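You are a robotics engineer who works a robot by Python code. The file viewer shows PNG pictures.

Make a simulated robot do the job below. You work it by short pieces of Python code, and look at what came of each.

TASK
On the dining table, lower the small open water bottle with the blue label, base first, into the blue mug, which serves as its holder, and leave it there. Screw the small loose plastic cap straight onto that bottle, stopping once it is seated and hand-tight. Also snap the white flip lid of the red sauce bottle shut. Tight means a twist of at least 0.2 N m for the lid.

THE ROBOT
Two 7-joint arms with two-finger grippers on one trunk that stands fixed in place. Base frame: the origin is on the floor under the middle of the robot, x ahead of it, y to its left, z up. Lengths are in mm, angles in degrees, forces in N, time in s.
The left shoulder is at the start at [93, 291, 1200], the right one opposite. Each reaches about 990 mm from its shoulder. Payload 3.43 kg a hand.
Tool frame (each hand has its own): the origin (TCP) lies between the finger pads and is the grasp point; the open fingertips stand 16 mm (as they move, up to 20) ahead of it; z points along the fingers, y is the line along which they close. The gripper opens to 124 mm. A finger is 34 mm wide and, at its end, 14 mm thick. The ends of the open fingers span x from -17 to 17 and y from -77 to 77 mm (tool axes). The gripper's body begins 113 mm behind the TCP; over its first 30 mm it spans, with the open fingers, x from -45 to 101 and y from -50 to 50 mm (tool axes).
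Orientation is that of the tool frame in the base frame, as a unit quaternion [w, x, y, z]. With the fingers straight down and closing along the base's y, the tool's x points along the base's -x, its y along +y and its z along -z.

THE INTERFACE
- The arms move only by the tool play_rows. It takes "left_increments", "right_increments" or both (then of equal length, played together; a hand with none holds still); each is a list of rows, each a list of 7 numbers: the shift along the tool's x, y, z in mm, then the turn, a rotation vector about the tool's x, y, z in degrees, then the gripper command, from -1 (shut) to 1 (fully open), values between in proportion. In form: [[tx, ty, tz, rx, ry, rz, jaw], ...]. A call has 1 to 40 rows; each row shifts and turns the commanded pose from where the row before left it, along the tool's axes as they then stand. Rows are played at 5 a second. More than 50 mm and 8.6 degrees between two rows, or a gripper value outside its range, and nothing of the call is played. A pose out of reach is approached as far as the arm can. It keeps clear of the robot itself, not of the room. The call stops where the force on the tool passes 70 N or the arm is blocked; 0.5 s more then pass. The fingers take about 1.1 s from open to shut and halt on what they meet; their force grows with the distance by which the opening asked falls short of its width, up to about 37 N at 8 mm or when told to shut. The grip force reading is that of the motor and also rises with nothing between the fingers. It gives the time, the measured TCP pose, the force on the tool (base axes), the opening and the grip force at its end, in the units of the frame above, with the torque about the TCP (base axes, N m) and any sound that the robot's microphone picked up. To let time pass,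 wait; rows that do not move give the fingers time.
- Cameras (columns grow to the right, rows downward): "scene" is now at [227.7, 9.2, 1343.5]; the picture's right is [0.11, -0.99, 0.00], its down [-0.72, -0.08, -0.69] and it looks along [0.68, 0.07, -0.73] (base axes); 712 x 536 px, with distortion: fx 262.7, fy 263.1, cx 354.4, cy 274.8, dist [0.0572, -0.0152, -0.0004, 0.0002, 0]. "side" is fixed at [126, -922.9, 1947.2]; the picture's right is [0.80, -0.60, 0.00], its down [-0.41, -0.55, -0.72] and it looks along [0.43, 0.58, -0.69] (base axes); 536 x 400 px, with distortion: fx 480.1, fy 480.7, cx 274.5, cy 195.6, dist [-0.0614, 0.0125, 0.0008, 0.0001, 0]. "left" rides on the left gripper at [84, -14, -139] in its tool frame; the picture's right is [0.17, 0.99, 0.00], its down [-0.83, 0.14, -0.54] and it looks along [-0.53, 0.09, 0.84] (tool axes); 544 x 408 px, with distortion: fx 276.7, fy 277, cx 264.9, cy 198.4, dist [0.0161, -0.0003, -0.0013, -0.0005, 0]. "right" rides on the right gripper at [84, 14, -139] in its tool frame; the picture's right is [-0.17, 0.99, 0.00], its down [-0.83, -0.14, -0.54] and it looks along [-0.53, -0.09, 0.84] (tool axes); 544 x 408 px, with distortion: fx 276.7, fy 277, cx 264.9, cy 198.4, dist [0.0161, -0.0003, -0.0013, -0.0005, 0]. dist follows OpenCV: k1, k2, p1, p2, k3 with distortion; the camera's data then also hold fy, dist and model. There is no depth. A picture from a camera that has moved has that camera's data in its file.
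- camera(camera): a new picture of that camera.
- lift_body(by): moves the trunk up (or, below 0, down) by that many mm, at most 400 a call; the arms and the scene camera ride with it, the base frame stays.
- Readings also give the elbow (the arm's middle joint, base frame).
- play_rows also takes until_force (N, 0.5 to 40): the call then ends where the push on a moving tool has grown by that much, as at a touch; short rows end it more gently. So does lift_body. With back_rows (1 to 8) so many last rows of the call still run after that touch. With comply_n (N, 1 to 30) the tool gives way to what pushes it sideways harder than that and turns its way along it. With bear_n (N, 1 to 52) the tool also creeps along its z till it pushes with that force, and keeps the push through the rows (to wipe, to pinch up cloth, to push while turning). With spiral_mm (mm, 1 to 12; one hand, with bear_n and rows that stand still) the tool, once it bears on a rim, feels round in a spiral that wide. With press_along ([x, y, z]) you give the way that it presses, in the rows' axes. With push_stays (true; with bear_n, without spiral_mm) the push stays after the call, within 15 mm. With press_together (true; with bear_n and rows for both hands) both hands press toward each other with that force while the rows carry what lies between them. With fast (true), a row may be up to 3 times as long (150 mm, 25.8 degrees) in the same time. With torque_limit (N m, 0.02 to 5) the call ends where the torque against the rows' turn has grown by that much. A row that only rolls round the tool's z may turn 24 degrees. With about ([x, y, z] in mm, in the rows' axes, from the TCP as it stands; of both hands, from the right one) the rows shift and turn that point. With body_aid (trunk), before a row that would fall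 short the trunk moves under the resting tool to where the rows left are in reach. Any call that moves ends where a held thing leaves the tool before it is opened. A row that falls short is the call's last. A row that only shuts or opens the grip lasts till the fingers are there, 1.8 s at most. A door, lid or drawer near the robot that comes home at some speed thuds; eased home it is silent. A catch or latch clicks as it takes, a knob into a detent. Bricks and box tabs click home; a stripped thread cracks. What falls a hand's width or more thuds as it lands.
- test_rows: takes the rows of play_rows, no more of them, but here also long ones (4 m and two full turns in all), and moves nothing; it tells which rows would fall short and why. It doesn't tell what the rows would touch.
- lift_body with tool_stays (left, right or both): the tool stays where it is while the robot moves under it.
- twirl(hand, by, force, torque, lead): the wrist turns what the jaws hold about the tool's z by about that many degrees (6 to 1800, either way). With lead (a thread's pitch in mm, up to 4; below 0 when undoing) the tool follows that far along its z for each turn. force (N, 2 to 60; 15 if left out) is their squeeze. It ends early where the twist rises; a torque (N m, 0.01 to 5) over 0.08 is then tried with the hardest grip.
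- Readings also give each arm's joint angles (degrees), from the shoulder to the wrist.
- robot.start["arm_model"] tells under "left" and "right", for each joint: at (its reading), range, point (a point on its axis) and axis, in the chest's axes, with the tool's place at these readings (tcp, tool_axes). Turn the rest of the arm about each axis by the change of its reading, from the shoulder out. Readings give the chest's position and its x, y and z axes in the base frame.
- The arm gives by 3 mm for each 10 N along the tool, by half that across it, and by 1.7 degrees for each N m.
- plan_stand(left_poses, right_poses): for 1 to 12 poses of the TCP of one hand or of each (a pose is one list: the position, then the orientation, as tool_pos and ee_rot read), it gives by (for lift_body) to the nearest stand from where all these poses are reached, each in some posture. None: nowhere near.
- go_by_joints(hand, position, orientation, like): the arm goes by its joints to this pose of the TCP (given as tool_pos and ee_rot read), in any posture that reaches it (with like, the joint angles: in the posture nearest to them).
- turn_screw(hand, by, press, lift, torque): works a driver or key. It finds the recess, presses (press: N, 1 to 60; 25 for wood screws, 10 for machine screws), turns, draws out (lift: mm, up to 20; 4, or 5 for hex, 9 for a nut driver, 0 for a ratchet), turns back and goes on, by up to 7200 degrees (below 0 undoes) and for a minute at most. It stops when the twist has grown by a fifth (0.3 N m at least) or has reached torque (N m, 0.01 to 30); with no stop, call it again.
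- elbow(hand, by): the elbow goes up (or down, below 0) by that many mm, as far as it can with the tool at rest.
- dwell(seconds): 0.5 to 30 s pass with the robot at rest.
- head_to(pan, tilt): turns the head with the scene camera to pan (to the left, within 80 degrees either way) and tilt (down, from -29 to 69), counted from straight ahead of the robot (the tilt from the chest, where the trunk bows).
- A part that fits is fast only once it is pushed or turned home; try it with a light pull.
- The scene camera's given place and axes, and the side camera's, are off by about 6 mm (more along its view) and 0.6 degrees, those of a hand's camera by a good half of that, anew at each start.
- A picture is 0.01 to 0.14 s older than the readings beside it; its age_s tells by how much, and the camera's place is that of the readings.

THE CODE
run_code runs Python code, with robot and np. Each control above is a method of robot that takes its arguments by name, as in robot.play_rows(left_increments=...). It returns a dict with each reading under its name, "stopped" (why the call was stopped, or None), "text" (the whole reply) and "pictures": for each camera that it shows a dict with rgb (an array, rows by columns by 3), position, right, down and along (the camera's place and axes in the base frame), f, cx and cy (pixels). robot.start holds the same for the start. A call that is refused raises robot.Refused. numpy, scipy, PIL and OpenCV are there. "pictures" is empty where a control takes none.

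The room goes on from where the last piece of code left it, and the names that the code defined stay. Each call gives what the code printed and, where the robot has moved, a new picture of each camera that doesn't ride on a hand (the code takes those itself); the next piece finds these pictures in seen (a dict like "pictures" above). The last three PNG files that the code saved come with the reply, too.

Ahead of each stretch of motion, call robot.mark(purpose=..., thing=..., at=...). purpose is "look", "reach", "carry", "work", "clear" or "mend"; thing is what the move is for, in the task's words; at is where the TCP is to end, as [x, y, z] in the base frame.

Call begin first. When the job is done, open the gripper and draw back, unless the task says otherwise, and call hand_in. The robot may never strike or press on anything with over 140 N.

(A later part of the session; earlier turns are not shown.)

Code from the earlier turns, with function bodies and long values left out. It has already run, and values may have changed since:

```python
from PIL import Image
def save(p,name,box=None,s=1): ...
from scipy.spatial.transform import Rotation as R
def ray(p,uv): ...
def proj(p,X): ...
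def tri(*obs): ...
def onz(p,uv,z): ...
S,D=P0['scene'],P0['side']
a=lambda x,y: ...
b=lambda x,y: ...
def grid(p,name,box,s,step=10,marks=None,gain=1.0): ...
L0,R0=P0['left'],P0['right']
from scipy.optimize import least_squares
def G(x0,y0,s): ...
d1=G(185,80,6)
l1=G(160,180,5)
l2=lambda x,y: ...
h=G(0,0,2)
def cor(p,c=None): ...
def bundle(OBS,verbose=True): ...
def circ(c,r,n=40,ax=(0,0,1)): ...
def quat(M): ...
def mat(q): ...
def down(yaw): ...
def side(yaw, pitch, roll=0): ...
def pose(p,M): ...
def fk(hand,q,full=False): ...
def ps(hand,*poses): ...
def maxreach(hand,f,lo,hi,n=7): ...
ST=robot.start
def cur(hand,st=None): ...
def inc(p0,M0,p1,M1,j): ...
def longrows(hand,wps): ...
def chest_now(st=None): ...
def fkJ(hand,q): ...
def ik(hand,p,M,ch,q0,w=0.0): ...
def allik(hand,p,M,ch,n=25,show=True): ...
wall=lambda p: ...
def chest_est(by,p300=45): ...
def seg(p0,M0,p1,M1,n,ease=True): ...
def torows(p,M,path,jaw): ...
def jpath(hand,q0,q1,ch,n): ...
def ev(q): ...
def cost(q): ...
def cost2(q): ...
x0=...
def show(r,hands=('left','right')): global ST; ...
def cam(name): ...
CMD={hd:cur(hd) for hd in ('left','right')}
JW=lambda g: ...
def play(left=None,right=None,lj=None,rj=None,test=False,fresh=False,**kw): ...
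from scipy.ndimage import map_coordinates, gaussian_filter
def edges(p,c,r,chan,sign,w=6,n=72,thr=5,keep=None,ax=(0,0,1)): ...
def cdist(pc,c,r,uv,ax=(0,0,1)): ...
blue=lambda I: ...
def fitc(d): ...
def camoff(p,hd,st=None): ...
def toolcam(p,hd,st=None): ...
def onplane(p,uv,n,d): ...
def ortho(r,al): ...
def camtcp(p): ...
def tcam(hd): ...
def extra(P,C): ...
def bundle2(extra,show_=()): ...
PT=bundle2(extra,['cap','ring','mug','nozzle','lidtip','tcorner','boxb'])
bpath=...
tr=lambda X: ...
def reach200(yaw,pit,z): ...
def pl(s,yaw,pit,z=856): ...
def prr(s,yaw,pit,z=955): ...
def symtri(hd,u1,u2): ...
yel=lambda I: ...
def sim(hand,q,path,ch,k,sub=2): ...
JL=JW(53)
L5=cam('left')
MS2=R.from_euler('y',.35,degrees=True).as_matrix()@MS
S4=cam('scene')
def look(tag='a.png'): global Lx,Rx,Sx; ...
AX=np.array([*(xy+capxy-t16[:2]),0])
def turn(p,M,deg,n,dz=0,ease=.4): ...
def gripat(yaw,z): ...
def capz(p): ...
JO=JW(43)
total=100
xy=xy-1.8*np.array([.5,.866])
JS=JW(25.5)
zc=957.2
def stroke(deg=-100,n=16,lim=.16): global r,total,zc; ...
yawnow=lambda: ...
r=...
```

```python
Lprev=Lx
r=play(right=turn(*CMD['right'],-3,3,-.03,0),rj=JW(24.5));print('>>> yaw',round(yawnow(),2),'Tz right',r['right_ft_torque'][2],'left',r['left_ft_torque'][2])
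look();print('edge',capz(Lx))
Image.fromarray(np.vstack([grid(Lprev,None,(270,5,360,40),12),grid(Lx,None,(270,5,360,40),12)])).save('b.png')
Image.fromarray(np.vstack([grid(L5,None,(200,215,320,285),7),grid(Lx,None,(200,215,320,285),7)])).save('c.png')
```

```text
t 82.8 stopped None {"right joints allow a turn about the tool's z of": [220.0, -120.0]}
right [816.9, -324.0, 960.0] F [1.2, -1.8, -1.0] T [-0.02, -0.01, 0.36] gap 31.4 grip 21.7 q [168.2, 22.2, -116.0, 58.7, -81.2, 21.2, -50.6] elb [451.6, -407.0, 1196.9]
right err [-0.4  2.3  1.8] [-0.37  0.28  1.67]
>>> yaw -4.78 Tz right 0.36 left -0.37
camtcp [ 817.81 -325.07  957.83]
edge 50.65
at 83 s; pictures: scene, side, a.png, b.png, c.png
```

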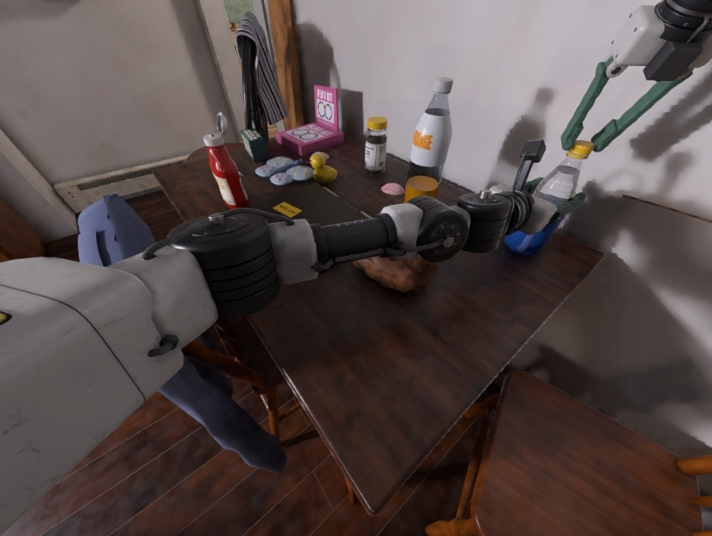

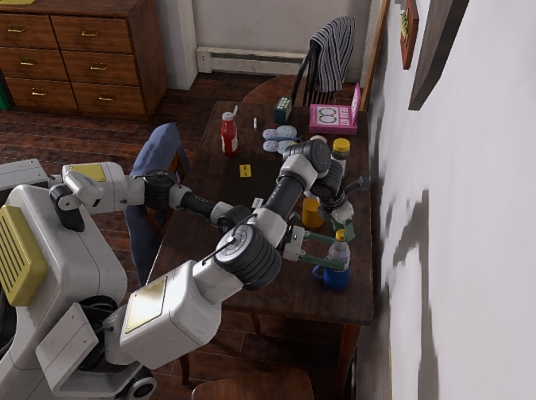

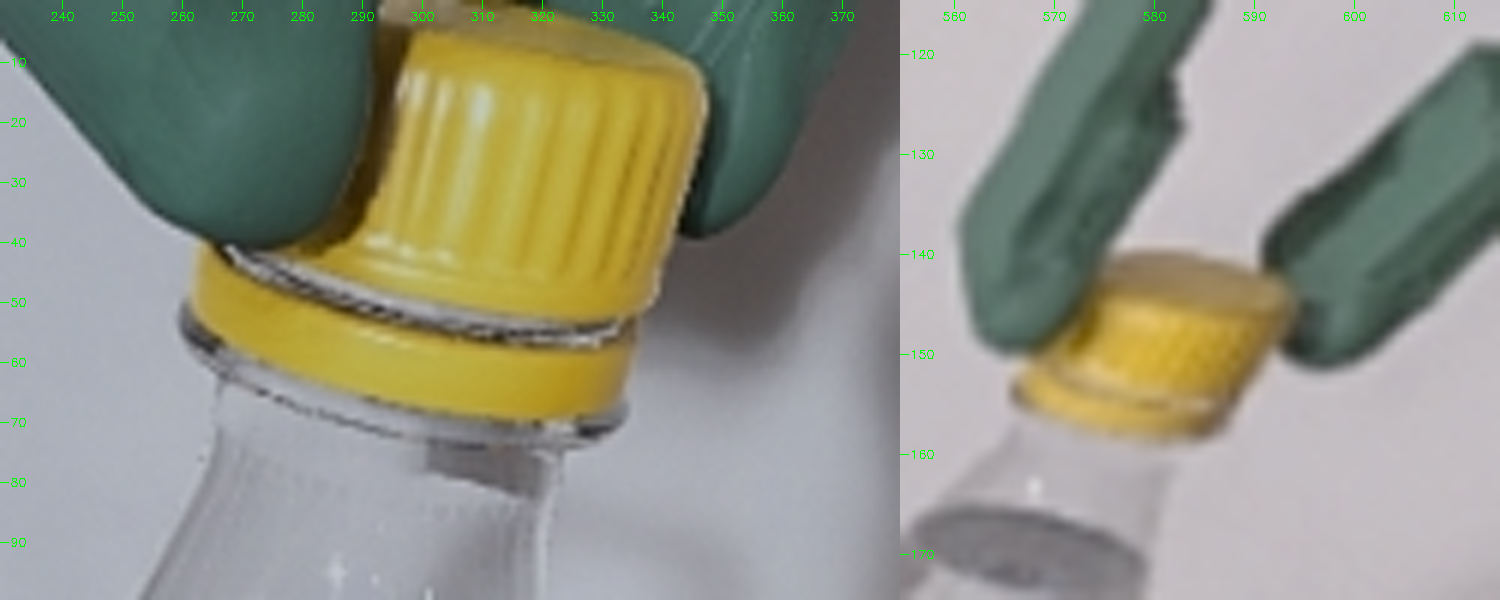

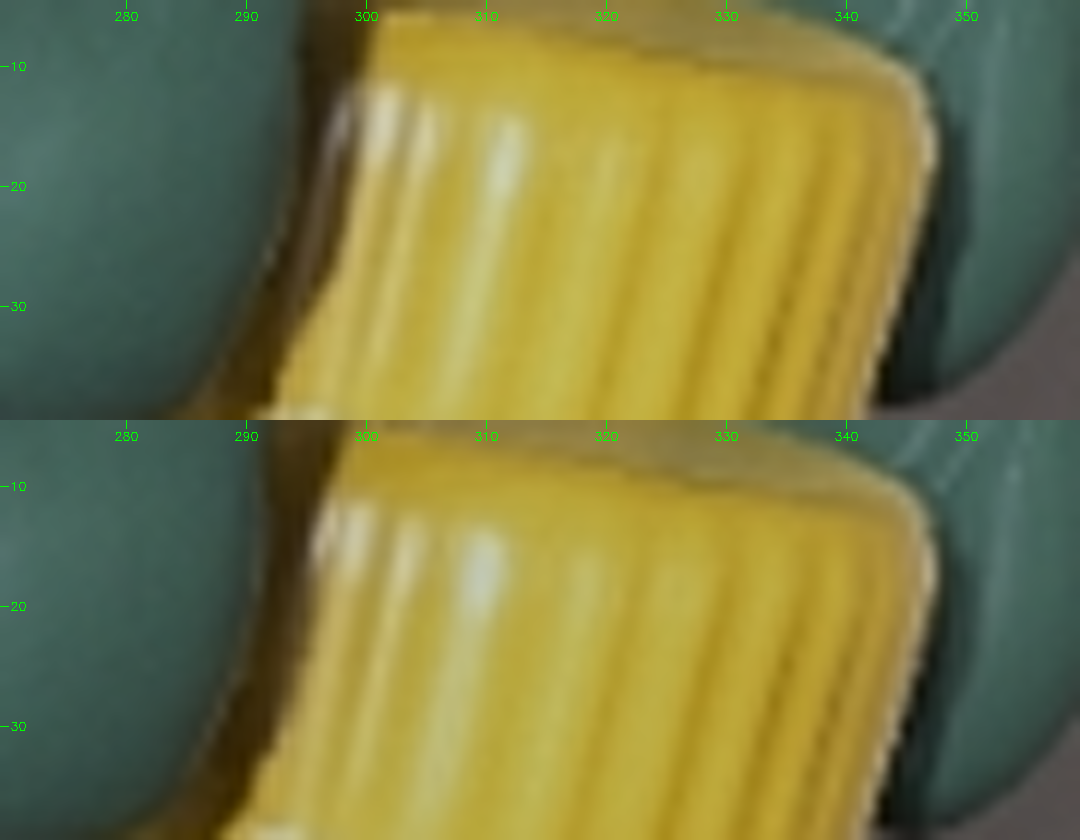

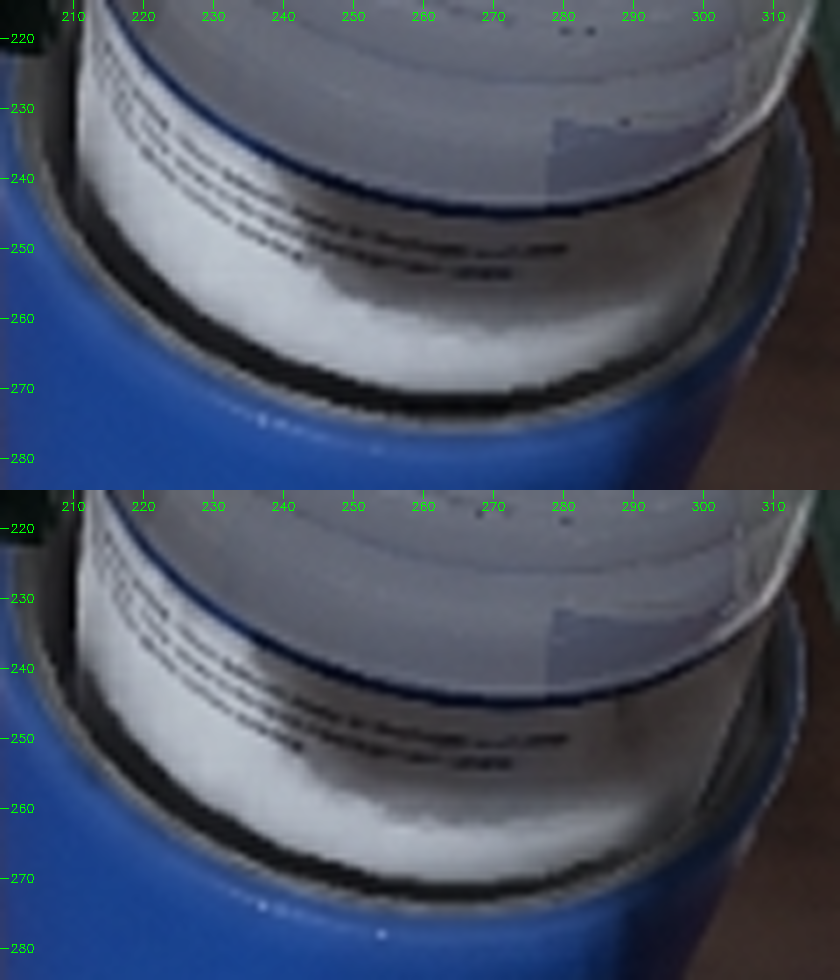

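```python
ch=chest_now();NZ=PT['nozzle'];u=(PT['lidtip']-NZ)*[1,1,0];u/=np.linalg.norm(u);print(u)
for yaw,pit in [(55,40),(55,30),(45,40),(35,45)]:
    print(yaw,pit);o=allik('left',NZ+u*55+[0,0,40],side(yaw,pit),ch,n=8)
pr_,Mr_=CMD['right'];Z=R.from_euler('z',20,degrees=True).as_matrix()
rrel=[(pr_,Mr_)]*2+bpath([pr_,pr_+[-60,6,10],pr_+[-95,-20,5],[700,-410,935]],Mr_,Z@Mr_,10)
pl_,Ml_=CMD['left'];pl2=pl_-Ml_[:,2]*80+[0,0,25]
lrel=[(pl_,Ml_)]*6+bpath([pl_,pl_-Ml_[:,2]*45+[0,0,5],pl2],Ml_,Ml_,6)
MF=side(55,35);pF=NZ+u*50+[0,0,45]-MF[:,2]*70
lgo=bpath([pl2,[705,-215,1040],[740,-20,1080],[830,230,1040],pF],Ml_,MF,26)
print(play(left=lrel+lgo,right=rrel+[rrel[-1]]*26,lj=0,rj=0,test=True))
for (p,M),o in list(zip(lrel+lgo,sim('left',ST['left_joint angles'],lrel+lgo,ch,.005)))[5::2]: print(p.round(),o[0].round(),o[1][3].round(),'orange',np.linalg.norm(p[:2]-PT['otop'][:2]).round())
```

```text
[ 0.817768   -0.57554799  0.        ]
55 40
best err 0.0
   [ 127.    9.  -42.   42.   -5.  -95. -112.] elbow [525. 327. 979.] wrist [ 845.  224. 1099.]
55 30
best err 0.0
   [145.  -6. -90.   3. -66. -49. -43.] elbow [ 513.  219. 1073.] wrist [ 831.  204. 1064.]
45 40
best err 0.0
   [140.  10. -57.  27. -70. -68. -55.] elbow [ 520.  328. 1064.] wrist [ 820.  245. 1099.]
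   [136. -12.  15.  18.  74. -35. 149.] elbow [ 517.  218. 1047.] wrist [ 820.  245. 1099.]
   [127.  -4. -27.  30.  68. -74. 168.] elbow [525. 252. 985.] wrist [ 820.  245. 1099.]
   [ 121.   12.  -36.   54.   -3.  -95. -123.] elbow [518. 355. 943.] wrist [ 820.  245. 1099.]
   [ 121.   12.  -38.   54.    8.  -95. -132.] elbow [519. 351. 941.] wrist [ 820.  245. 1099.]
35 45
best err 0.0
   [147.  12. -80.  28. -76. -39. -50.] elbow [ 511.  340. 1097.] wrist [ 810.  278. 1115.]
   [141.  13. -56.  30. -74. -59. -61.] elbow [ 515.  355. 1068.] wrist [ 810.  278. 1115.]
   [138. -15.  43.  29.  75. -22. 122.] elbow [ 515.  215. 1054.] wrist [ 810.  278. 1115.]
   [129.  13. -27.  43. -60. -85. -85.] elbow [520. 364. 997.] wrist [ 810.  278. 1115.]
   [127.  -4. -15.  35.  70. -73. 150.] elbow [526. 259. 985.] wrist [ 810.  278. 1115.]
   [123.   2. -26.  42.  60. -85. 165.] elbow [526. 291. 960.] wrist [ 810.  278. 1115.]
right hand would fall short: row 6, 7, 9 (row 6: joint 1, 5 at its end (1 is at the shoulder); short by 17.0 mm and 2.0 degrees; another posture of the arm reaches the last pose; with body_aid the robot looks for a place from which the rows are in reach)
[ 816. -324.  854.] [ 119.  -13.  -87.   57.   -0.  -24. -103.] [499. 175. 909.] orange 260.0
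[ 799. -307.  861.] [ 119.   -8.  -86.   66.   -1.  -28. -103.] [507. 204. 908.] orange 252.0
[ 775. -281.  877.] [ 119.   -3.  -85.   77.   -2.  -34. -102.] [514. 239. 910.] orange 244.0
[ 762. -267.  890.] [ 120.   -0.  -84.   83.   -4.  -37. -101.] [517. 258. 913.] orange 241.0
[ 754. -258.  910.] [121.  -0. -82.  86.  -7. -44. -99.] [518. 258. 919.] orange 240.0
[ 745. -241.  939.] [121.  -1. -76.  91. -15. -54. -94.] [519. 256. 925.] orange 235.0
[ 739. -211.  971.] [119.  -2. -67.  95. -27. -66. -89.] [517. 247. 918.] orange 222.0
[ 737. -167. 1001.] [114.  -7. -53.  97. -41. -80. -88.] [506. 222. 891.] orange 202.0
[ 743. -108. 1024.] [109. -12. -39.  99. -48. -94. -93.] [491. 193. 867.] orange 182.0
[ 756.  -38. 1039.] [ 108.  -13.  -31.  100.  -48. -105.  -97.] [488. 187. 862.] orange 174.0
[ 777.   39. 1044.] [ 109.  -11.  -26.   99.  -46. -112.  -99.] [495. 204. 868.] orange 193.0
[ 803.  116. 1040.] [ 110.   -6.  -24.   96.  -45. -115.  -99.] [505. 236. 878.] orange 237.0
[ 832.  187. 1031.] [ 113.   -1.  -24.   89.  -42. -115.  -97.] [513. 274. 894.] orange 289.0
[ 860.  245. 1018.] [ 116.    4.  -26.   81.  -40. -115.  -94.] [518. 304. 914.] orange 339.0
[ 884.  289. 1005.] [ 120.    7.  -30.   70.  -38. -112.  -90.] [522. 321. 939.] orange 379.0
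[903. 318. 994.] [ 124.    8.  -34.   60.  -36. -109.  -88.] [525. 326. 964.] orange 406.0
[915. 333. 987.] [ 127.    8.  -37.   52.  -34. -107.  -86.] [526. 322. 983.] orange 421.0
at 83 s; pictures: scene, side
```

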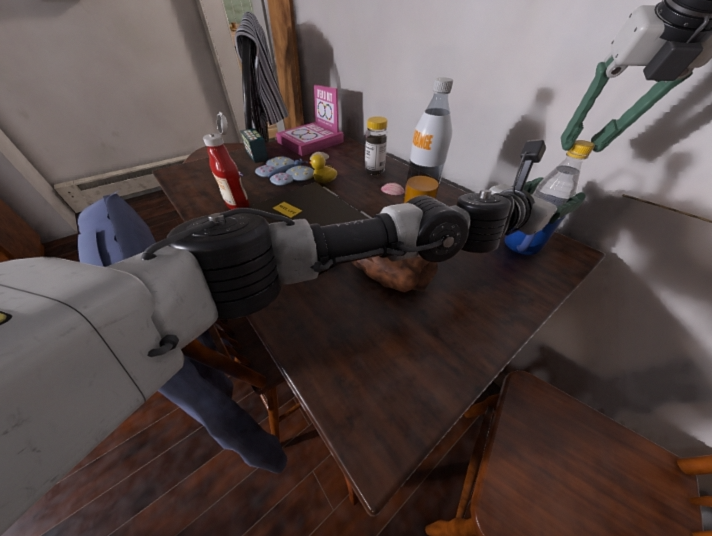

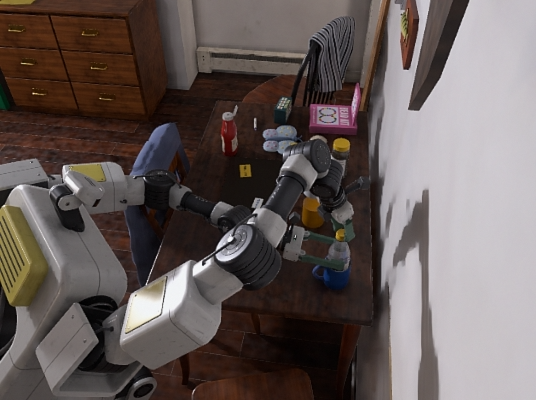

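```python
def chest_by(by):
    s=by/200;c=ch[0]*(1-s)+np.array([77,.7,1211])*s
    return c,R.from_euler('y',42.9-9.7*s,degrees=True).as_matrix()
MF=side(47,35);pF0=NZ+u*52+[0,0,45];pF=pF0-MF[:,2]*55
pl2=pl_-Ml_[:,2]*75+[0,0,10]
lrel=[(pl_,Ml_)]*6+bpath([pl_,pl_-Ml_[:,2]*40+[0,0,2],pl2],Ml_,Ml_,6)
q2=sim('left',ST['left_joint angles'],lrel,ch,.005)[-1][0]
for by in (110,150):
    c2=chest_by(by);p3=pl2+[0,0,by]
    lgo=bpath([p3,[735,-170,1030],[770,30,1030],[860,250,1010],pF],Ml_,MF,24)+seg(pF,MF,pF0,MF,4)+seg(pF0,MF,NZ+[0,0,30],MF,4)
    so=sim('left',q2,[(p3,Ml_)]+lgo,c2,.005)[1:]
    print(by)
    for (p,M),o in list(zip(lgo,so))[3::4]: print(p.round(),o[0].round(),o[1][3].round(),'orange',np.linalg.norm(p[:2]-PT['otop'][:2]).round())
for end,Me in [([715,-385,935],side(15,60)),([720,-390,945],side(20,55)),([735,-370,940],side(15,62))]:
    rrel=[(pr_,Mr_)]*2+bpath([pr_,pr_+[-45,5,3],pr_+[-75,-5,-5],end],Mr_,Me,10)
    print(play(left=lrel,right=rrel,lj=0,rj=0,test=True))
```

```text
110
[ 757. -223. 1000.] [115.   2. -83.  86.  -7. -47. -96.] [ 492.  273. 1026.] orange 215.0
[ 761. -117. 1016.] [110.   7. -70.  98. -22. -69. -89.] [ 486.  310. 1001.] orange 165.0
[ 793.   36. 1019.] [ 98.   9. -47. 101. -37. -87. -91.] [461. 326. 939.] orange 180.0
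[ 845.  191. 1008.] [ 98.  12. -37.  92. -37. -95. -93.] [458. 355. 944.] orange 290.0
[893. 300. 990.] [105.  15. -39.  74. -33. -95. -89.] [473. 372. 989.] orange 388.0
[919. 346. 978.] [112.  14. -44.  57. -30. -93. -88.] [ 487.  360. 1028.] orange 434.0
[950. 379. 947.] [115.  14. -50.  46. -26. -82. -88.] [ 490.  359. 1043.] orange 467.0
[907. 409. 932.] [106.  21. -43.  63. -32. -89. -85.] [465. 409. 997.] orange 497.0
150
[ 757. -223. 1026.] [112.   2. -85.  84.  -4. -45. -97.] [ 482.  271. 1064.] orange 215.0
[ 761. -117. 1027.] [108.   8. -76.  96. -14. -66. -91.] [ 476.  317. 1042.] orange 165.0
[ 793.   36. 1021.] [ 98.  13. -57. 100. -27. -83. -90.] [452. 353. 989.] orange 180.0
[ 845.  191. 1008.] [ 96.  16. -45.  91. -28. -91. -92.] [444. 377. 983.] orange 290.0
[893. 300. 990.] [102.  17. -45.  72. -26. -91. -91.] [ 459.  379. 1021.] orange 388.0
[919. 346. 978.] [108.  14. -49.  54. -23. -88. -90.] [ 475.  358. 1056.] orange 434.0
[950. 379. 947.] [111.  12. -54.  41. -20. -77. -90.] [ 480.  348. 1072.] orange 467.0
[907. 409. 932.] [103.  21. -49.  59. -25. -84. -87.] [ 454.  407. 1028.] orange 497.0
every row is in reach
every row is in reach
every row is in reach
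at 83 s; pictures: scene, side
```

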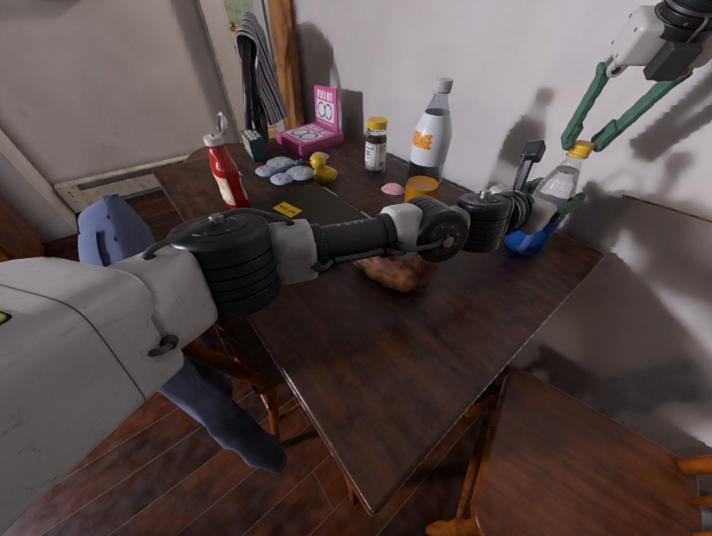

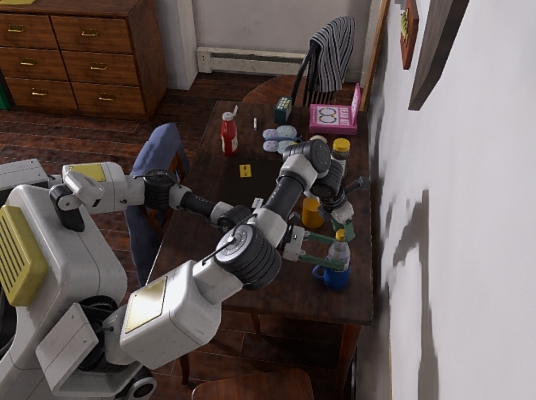

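```python
end,Me=[715,-385,935],side(15,60)
rrel=[(pr_,Mr_)]*2+bpath([pr_,pr_+[-45,5,3],pr_+[-75,-5,-5],end],Mr_,Me,10)
pl2=pl_-Ml_[:,2]*35+[0,0,12]
lrel=[(pl_,Ml_)]*8+bpath([pl_,pl_-Ml_[:,2]*25,pl2],Ml_,Ml_,4)
robot.mark(purpose='clear',thing='capped water bottle in the blue mug',at=[float(v) for v in end])
r=play(left=lrel,right=rrel,lj=[JL]*5+[JW(70),JW(88)]+[JW(100)]*5,rj=[JW(42)]+[JW(55)]*11)
L7=cam('left');R18=cam('right')
if not r['stopped'] and r['left_finger_gap']>90:
    r=robot.lift_body(by=150);show(r);print(r['chest position'])
L8=cam('left');save(L7,'a.png',None,2);save(L8,'b.png',None,2)
```

```text
t 86.4 stopped None {"left joints allow a turn about the tool's z of": [40.0, -100.0], "right joints allow a turn about the tool's z of": [230.0, -110.0]}
left [791.6, -299.3, 870.6] F [0.0, 0.5, -0.2] T [-0.03, 0.03, 0.05] gap 100.1 grip 0.1 q [119.6, -6.2, -85.5, 70.1, -2.7, -29.4, -101.9] elb [507.8, 216.6, 913.3]
right [716.5, -385.2, 936.4] F [0.4, 0.2, 0.2] T [-0.01, 0.0, -0.04] gap 55.0 grip 0.1 q [169.7, 54.6, -103.8, 99.8, -76.4, 8.6, -58.6] elb [342.7, -587.5, 1139.7]
left err [-0.4 -0.2 -0.3] [ 0.21  0.24 -0.6 ]
right err [ 1.5 -0.2  1.4] [-0.2  -0.09  0.88]
t 88.8 stopped None {}
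left [790.4, -297.6, 1020.2] F [0.2, -0.5, -0.1] T [0.02, -0.01, -0.01] gap 100.1 grip 0.0 q [111.7, -9.1, -83.8, 59.6, -3.1, -21.8, -103.8] elb [465.6, 199.4, 1067.7]
right [716.1, -385.3, 1084.0] F [0.7, -0.4, -0.1] T [0.01, 0.02, 0.0] gap 55.0 grip 0.0 q [148.6, 51.1, -87.0, 89.1, -83.5, 2.4, -66.0] elb [345.4, -570.1, 1261.4]
[85.9, -1.2, 1164.6]
at 89 s; pictures: scene, side, a.png, b.png
```

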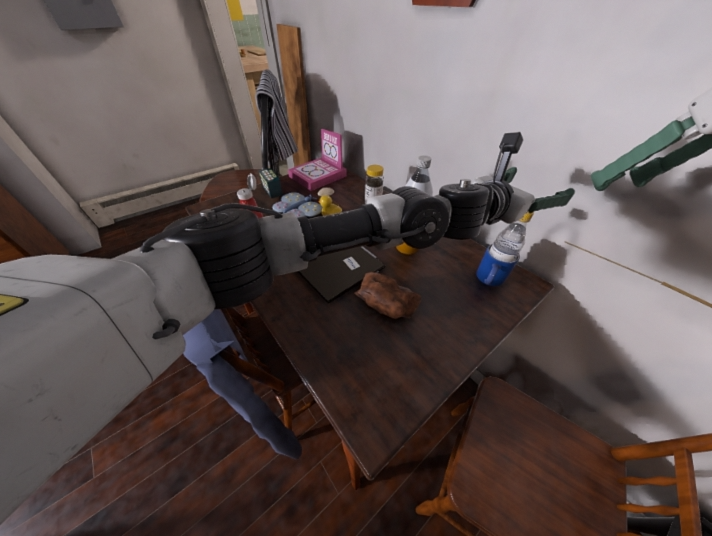

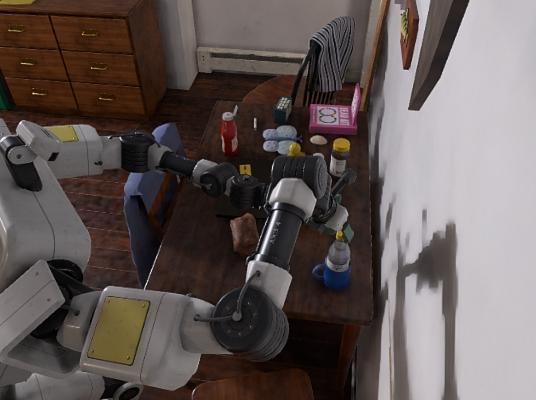

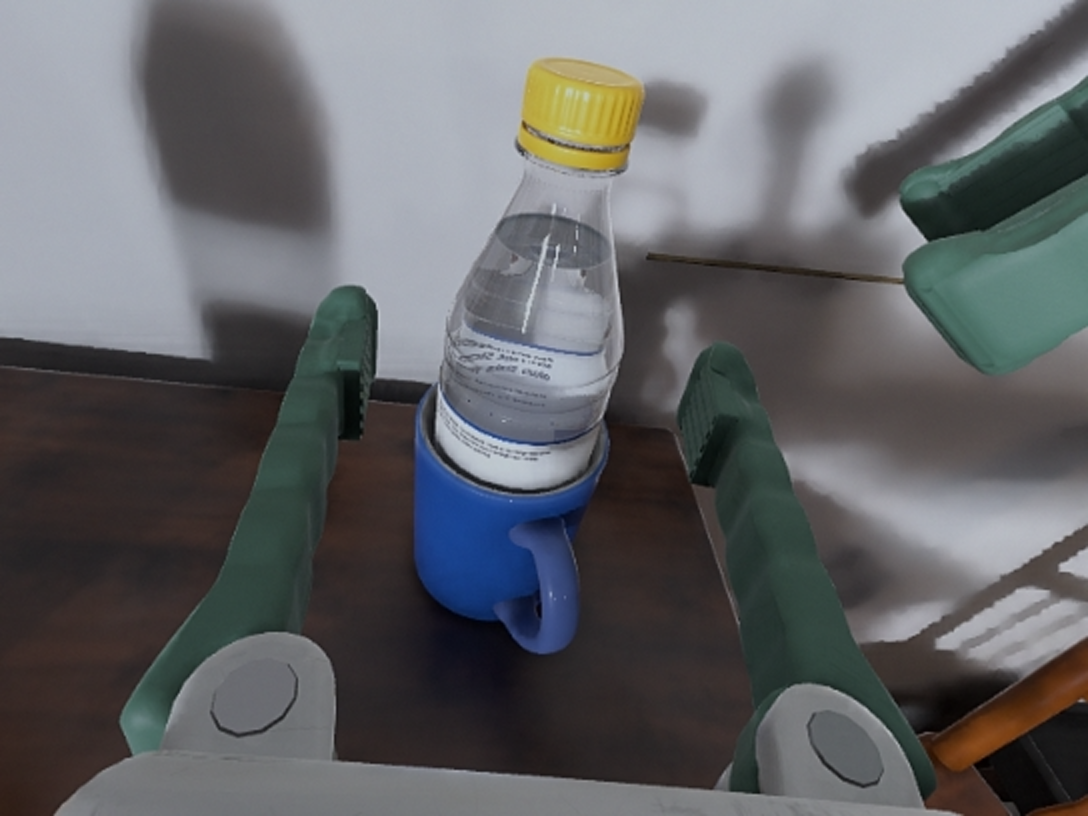

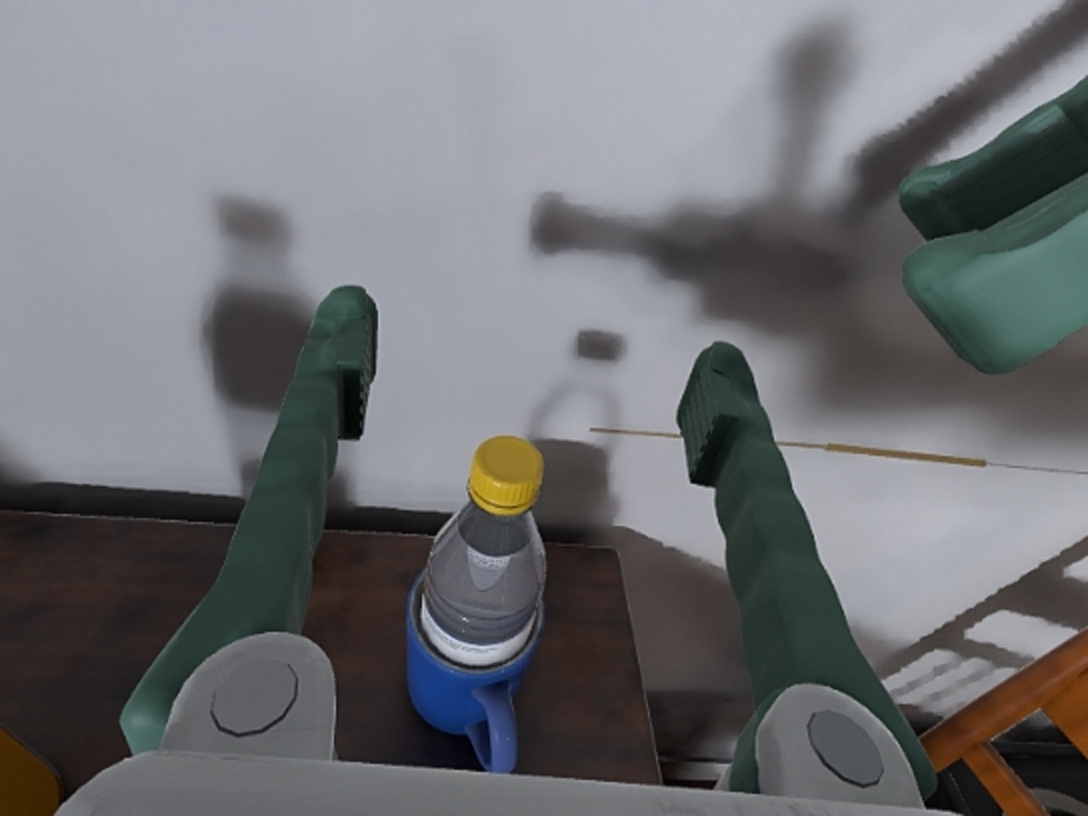

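```python
ch=chest_now();CMD['left']=((cur('left')[0]+camtcp(L8)[0])/2,cur('left')[1]);CMD['right']=cur('right')
p3,M3_=CMD['left']
lgo=bpath([p3,[735,-170,1040],[770,30,1030],[860,250,1010],pF],M3_,MF,24)
rest=seg(pF,MF,pF0,MF,4)+seg(pF0,MF,NZ+[0,0,25]-u*8,MF,4)
so=sim('left',ST['left_joint angles'],lgo+rest,ch,.005);ez=min(o[1][3][2] for o in so);print('lowest elbow',ez,'orange',min(np.linalg.norm(p[:2]-PT['otop'][:2]) for p,_ in lgo))
txt=play(left=lgo+rest,lj=-1,test=True);print(txt)
if txt=='every row is in reach' and ez>960:
    robot.mark(purpose='reach',thing='white flip lid of the red sauce bottle',at=[float(v) for v in pF0])
    r=play(left=lgo,lj=np.r_[np.linspace(JW(100),-1,16),[-1]*8])
    L9=cam('left');print(camtcp(L9)[0]);save(L9,'a.png',None,2)
```

```text
lowest elbow 981.2131033221015 orange 151.6480090351891
every row is in reach
t 94.0 stopped None {"left joints allow a turn about the tool's z of": [170.0, -360.0]}
left [919.6, 345.8, 979.8] F [-0.2, -0.4, -0.1] T [0.0, 0.01, -0.01] gap 0.0 grip 31.4 q [107.6, 13.2, -49.6, 53.4, -15.3, -87.6, -96.0] elb [472.9, 354.2, 1059.0]
left err [ 0.5 -0.3  1.6] [-0.02 -0.04 -0.01]
[919.75076888 345.89503667 978.79836027]
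at 94 s; pictures: scene, side, a.png
```

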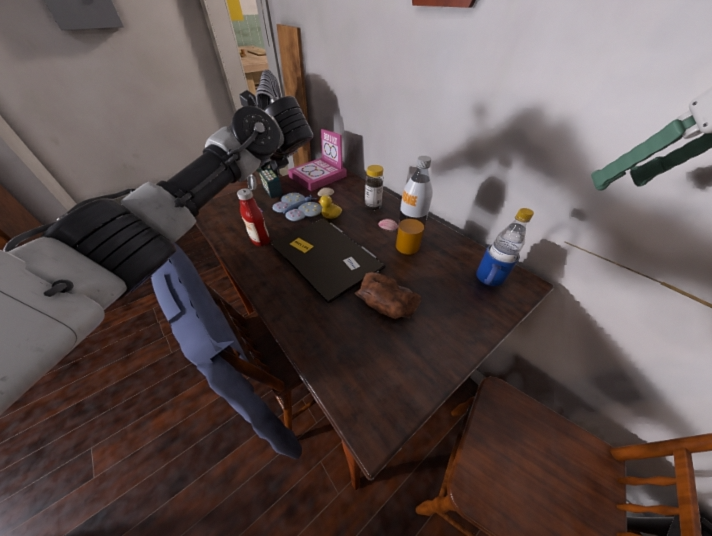

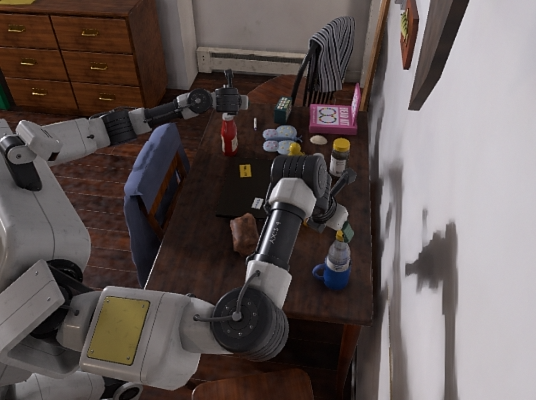

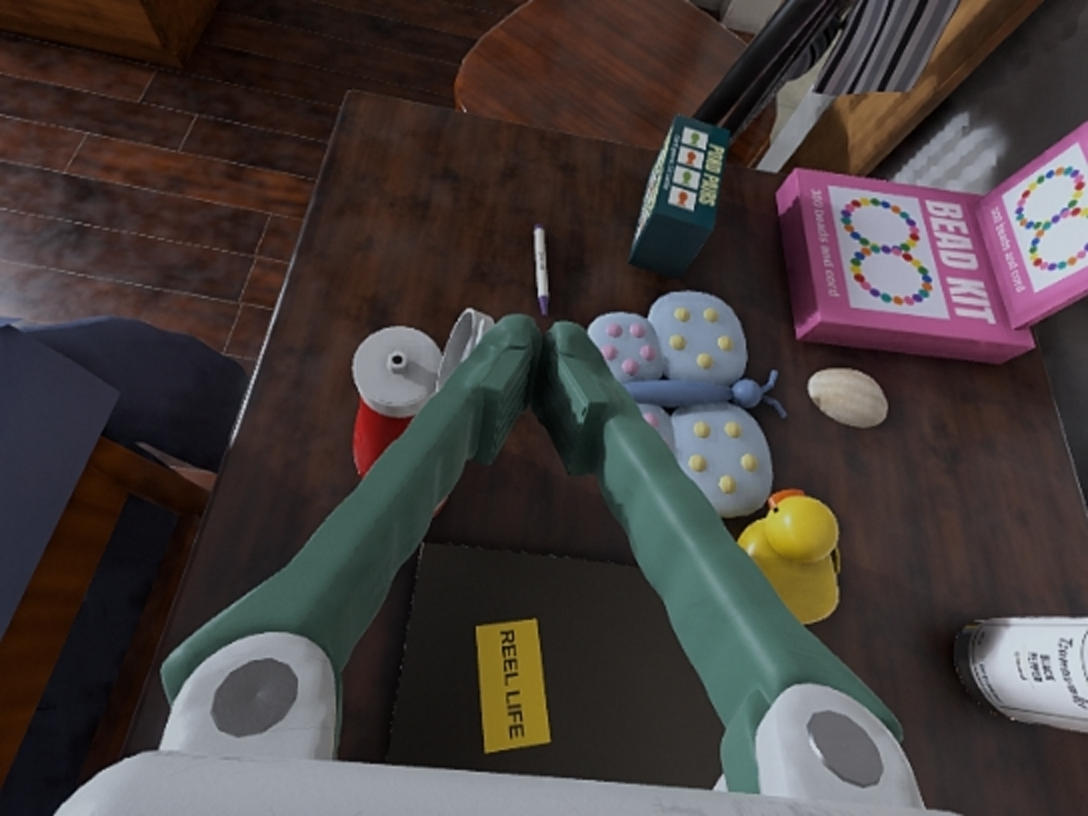

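```python
for k in seen: seen[k]['cam']=k
S5=seen['scene']
boxes=[(L9,(165,140,265,220),7),(L0,(315,290,365,346),10),(S4,(195,107,235,152),12.45),(D,(216,100,246,125),22.4)]
ims=[grid(p,None,bx,s_)[:560] for p,bx,s_ in boxes]
Image.fromarray(np.hstack(ims[:2])).save('a.png');Image.fromarray(np.hstack(ims[2:])).save('b.png')
print(tri((cor(L9),h(397,359)),(cor(L0),l1(931,666)),(cor(D),d1(257,208))))
```

```text
(array([906.4, 409.7, 902.1]), [1.7, 0.8, 1.0])
at 94 s; pictures: a.png, b.png
```

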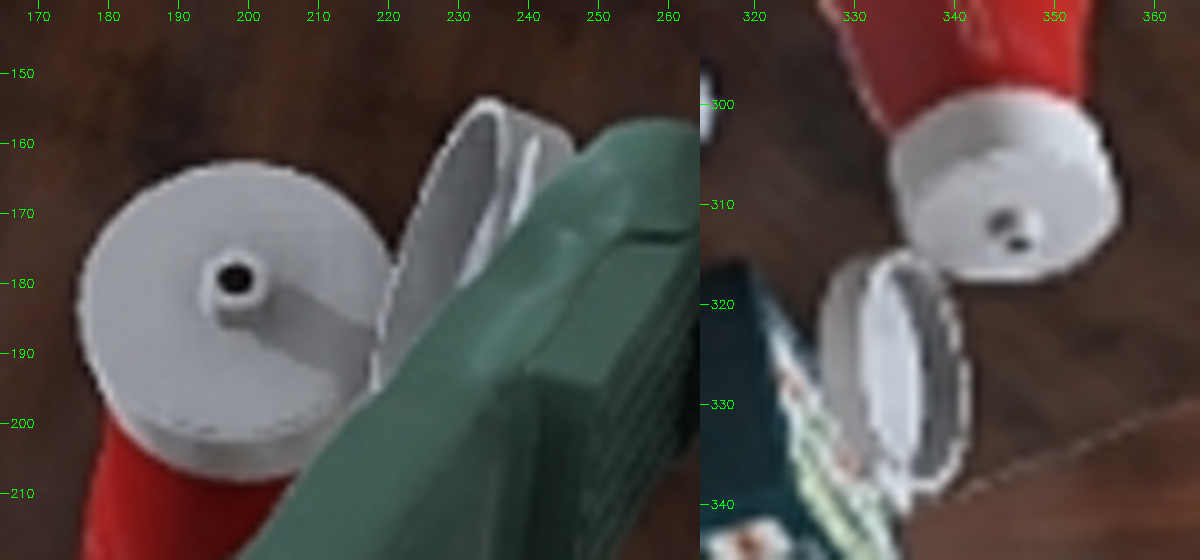

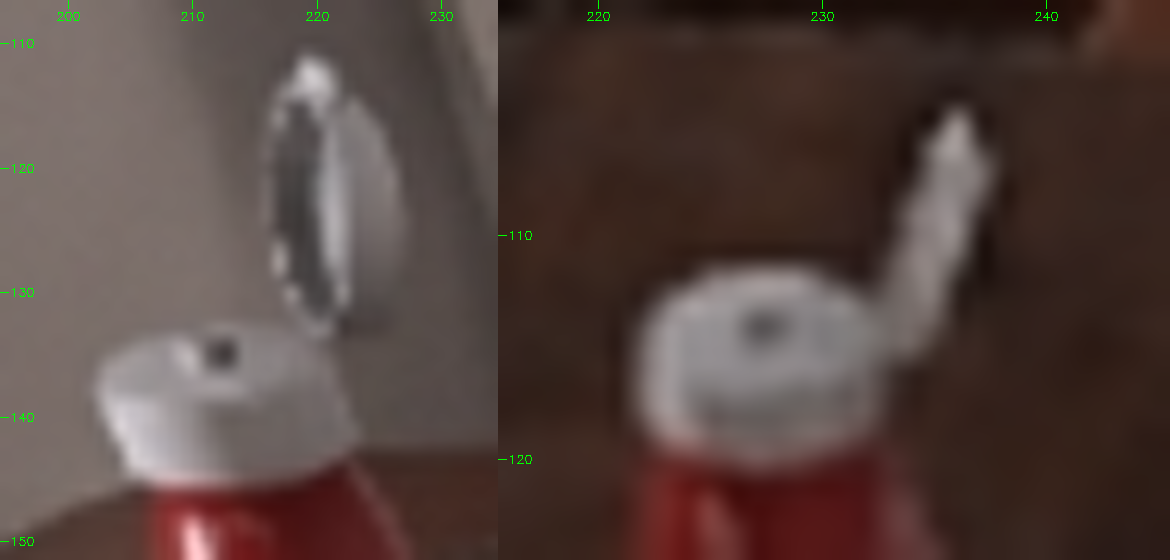

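```python
gA=G(165,140,7);gB=lambda x,y:G(315,290,10)(x-700,y);gC=G(195,107,12.45)
baseE=[(L9,[gA(*p) for p in [(78,305),(95,240),(150,185),(240,161),(320,180),(375,230),(100,372),(150,420),(220,439),(290,430),(345,398)]]),(L0,[gB(*p) for p in [(930,265),(970,281),(1020,282),(1075,268),(1110,240),(1120,208),(1080,165),(1020,150),(950,165)]]),(S4,[gC(*p) for p in [(98,383),(125,350),(180,331),(250,323),(305,330),(200,400),(280,385),(130,400)]])]
lidE=[(L9,[gA(*p) for p in [(370,380),(378,320),(397,255),(425,185),(455,125),(475,102),(492,98),(504,115),(505,160)]]),(L0,[gB(*p) for p in [(900,248),(935,272),(960,330),(972,400),(966,460),(940,495),(880,430),(862,360),(865,290)]]),(S4,[gC(*p) for p in [(285,100),(268,160),(267,220),(280,285),(305,328),(330,338),(348,290),(345,200)]])]
def lidgeo(x,th=None):
    C=x[:3];u_=np.array([np.cos(np.radians(x[4])),np.sin(np.radians(x[4])),0]);th=np.radians(x[5] if th is None else th)
    H=C+u_*(x[3]+x[6]);e=-u_*np.cos(th)+np.array([0,0,1])*np.sin(th);n=u_*np.sin(th)+np.array([0,0,1])*np.cos(th)
    return H,e,n,u_
def f(dx):
    x=x0+dx;H,e,n,u_=lidgeo(x);out=[];sh=[np.zeros(2),x[7:9],x[9:11]]
    for (p,uv),s_ in zip(baseE,sh): out+=list(cdist(cor(p),x[:3],x[3],np.array(uv)+s_))
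    for (p,uv),s_ in zip(lidE,sh): out+=list(cdist(cor(p),H+e*(x[3]+x[6]),x[3],np.array(uv)+s_,n))
    return np.r_[out,x[7:]*.7]
x0=np.array([906.4,409.7,899,19.5,-35,110,1,0,0,0,0.])
s=least_squares(f,np.zeros(11),jac=lambda d:np.array([(f(d+1e-3*e)-f(d))/1e-3 for e in np.eye(11)]).T,loss='soft_l1',f_scale=.5);LX=x0+s.x;print(LX.round(2),s.fun.std())
def lidpts(th=None,T=9):
    H,e,n,u_=lidgeo(LX,th);c=H+e*(LX[3]+LX[6]);return np.vstack([circ(LX[:3],LX[3],30),circ(c,LX[3],30,n),circ(c+n*T,LX[3],30,n)])
ims=[grid(p,None,bx,s_,marks=proj(cor(p),lidpts()))[:560] for p,bx,s_ in boxes]
Image.fromarray(np.hstack(ims[:2])).save('a.png');Image.fromarray(np.hstack(ims[2:])).save('b.png')
```

```text
[904.71 409.76 900.55  19.58 -41.61 109.95  -0.43   0.37  -0.35  -0.31  -0.07] 0.4696545489106075
at 94 s; pictures: a.png, b.png
```

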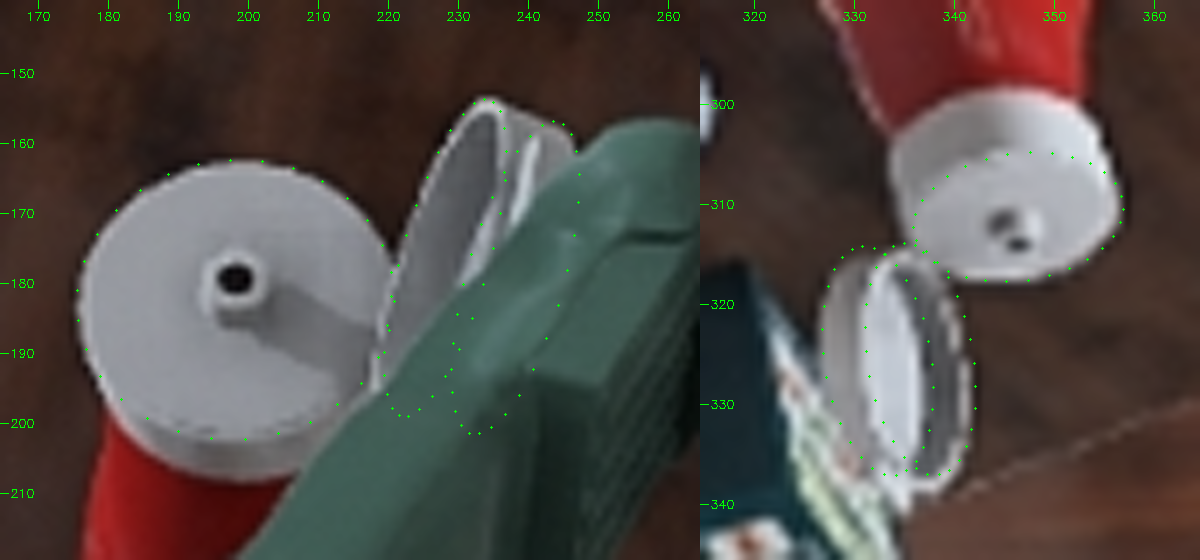

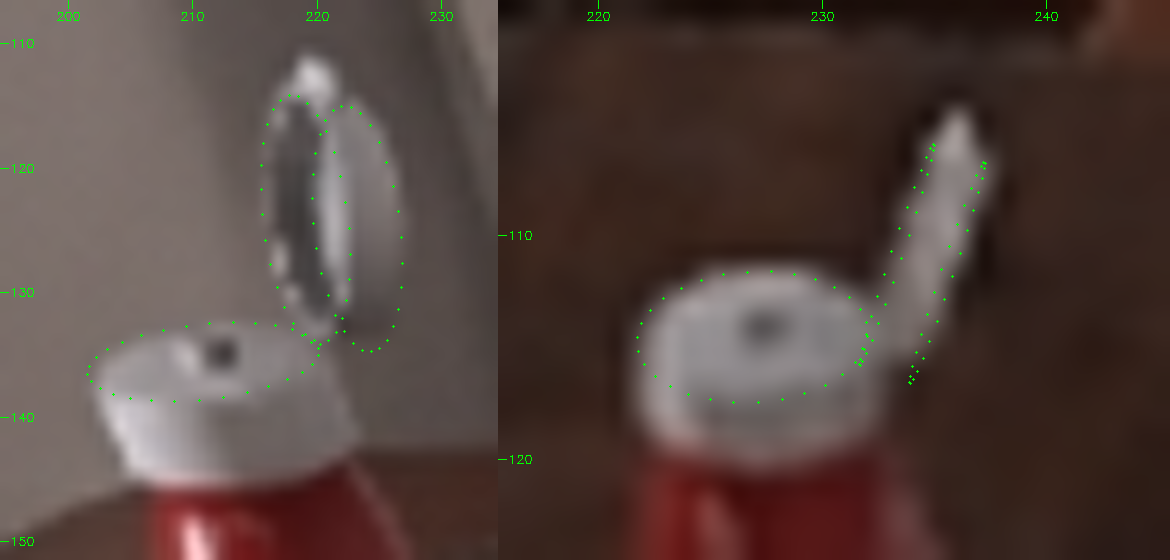

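```python
H,_,_,u=lidgeo(LX);ball=np.array([-10.5,-7,9.]);offL=camtcp(L9)[0]-CMD['left'][0];print(offL)
def tcp_for(th):
    H,e,n,_=lidgeo(LX,th);return H+e*(28+2.5*np.radians(th))+n*15.3-MF@ball-offL
pst=H+u*36+[0,0,29]-MF@ball-offL
p0=CMD['left'][0]
app=bpath([p0,pst+u*3+[0,0,12],pst],MF,MF,6)
arc=seg(pst,MF,tcp_for(90),MF,5,False)+[(tcp_for(t),MF) for t in (83,76,70)]
print(play(left=app+arc+[(tcp_for(t),MF) for t in (50,30,15,0,-10)],lj=-1,test=True))
robot.mark(purpose='work',thing='white flip lid of the red sauce bottle',at=[float(v) for v in tcp_for(0)])
r=play(left=app+arc,lj=-1)
def look2(th):
    global Lx,Sx,Dx
    Lx=cam('left');Sx=cam('scene');Dx=cam('side');print('camtcp',camtcp(Lx)[0].round(1))
    grid(Lx,'a.png',(160,110,360,300),5,marks=proj(cor(Lx),lidpts(th,8.5)),step=20)
    c=proj(cor(Sx),LX[:3])[0].round().astype(int)
    Image.fromarray(np.hstack([grid(Sx,None,(c[0]-25,c[1]-30,c[0]+35,c[1]+60),9,marks=proj(cor(Sx),lidpts(th,8.5)[::3])),grid(Dx,None,(200,80,260,170),9,marks=proj(cor(Dx),lidpts(th,8.5)[::3]))])).save('b.png')
look2(70)
```

```text
[ 0.6379971  -0.22467604  0.63697123]
every row is in reach
t 97.1 stopped None {"left joints allow a turn about the tool's z of": [170.0, -360.0]}
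left [925.7, 388.9, 949.0] F [0.1, 0.0, 0.4] T [0.01, 0.0, 0.03] gap 0.0 grip 31.8 q [105.9, 16.6, -50.6, 51.9, -15.7, -82.1, -95.1] elb [464.4, 375.4, 1048.5]
left err [ 0.3 -0.1  0.9] [ 0.09 -0.16 -0.09]
camtcp [925.5 388.4 947.9]
at 97 s; pictures: scene, side, a.png, b.png
```

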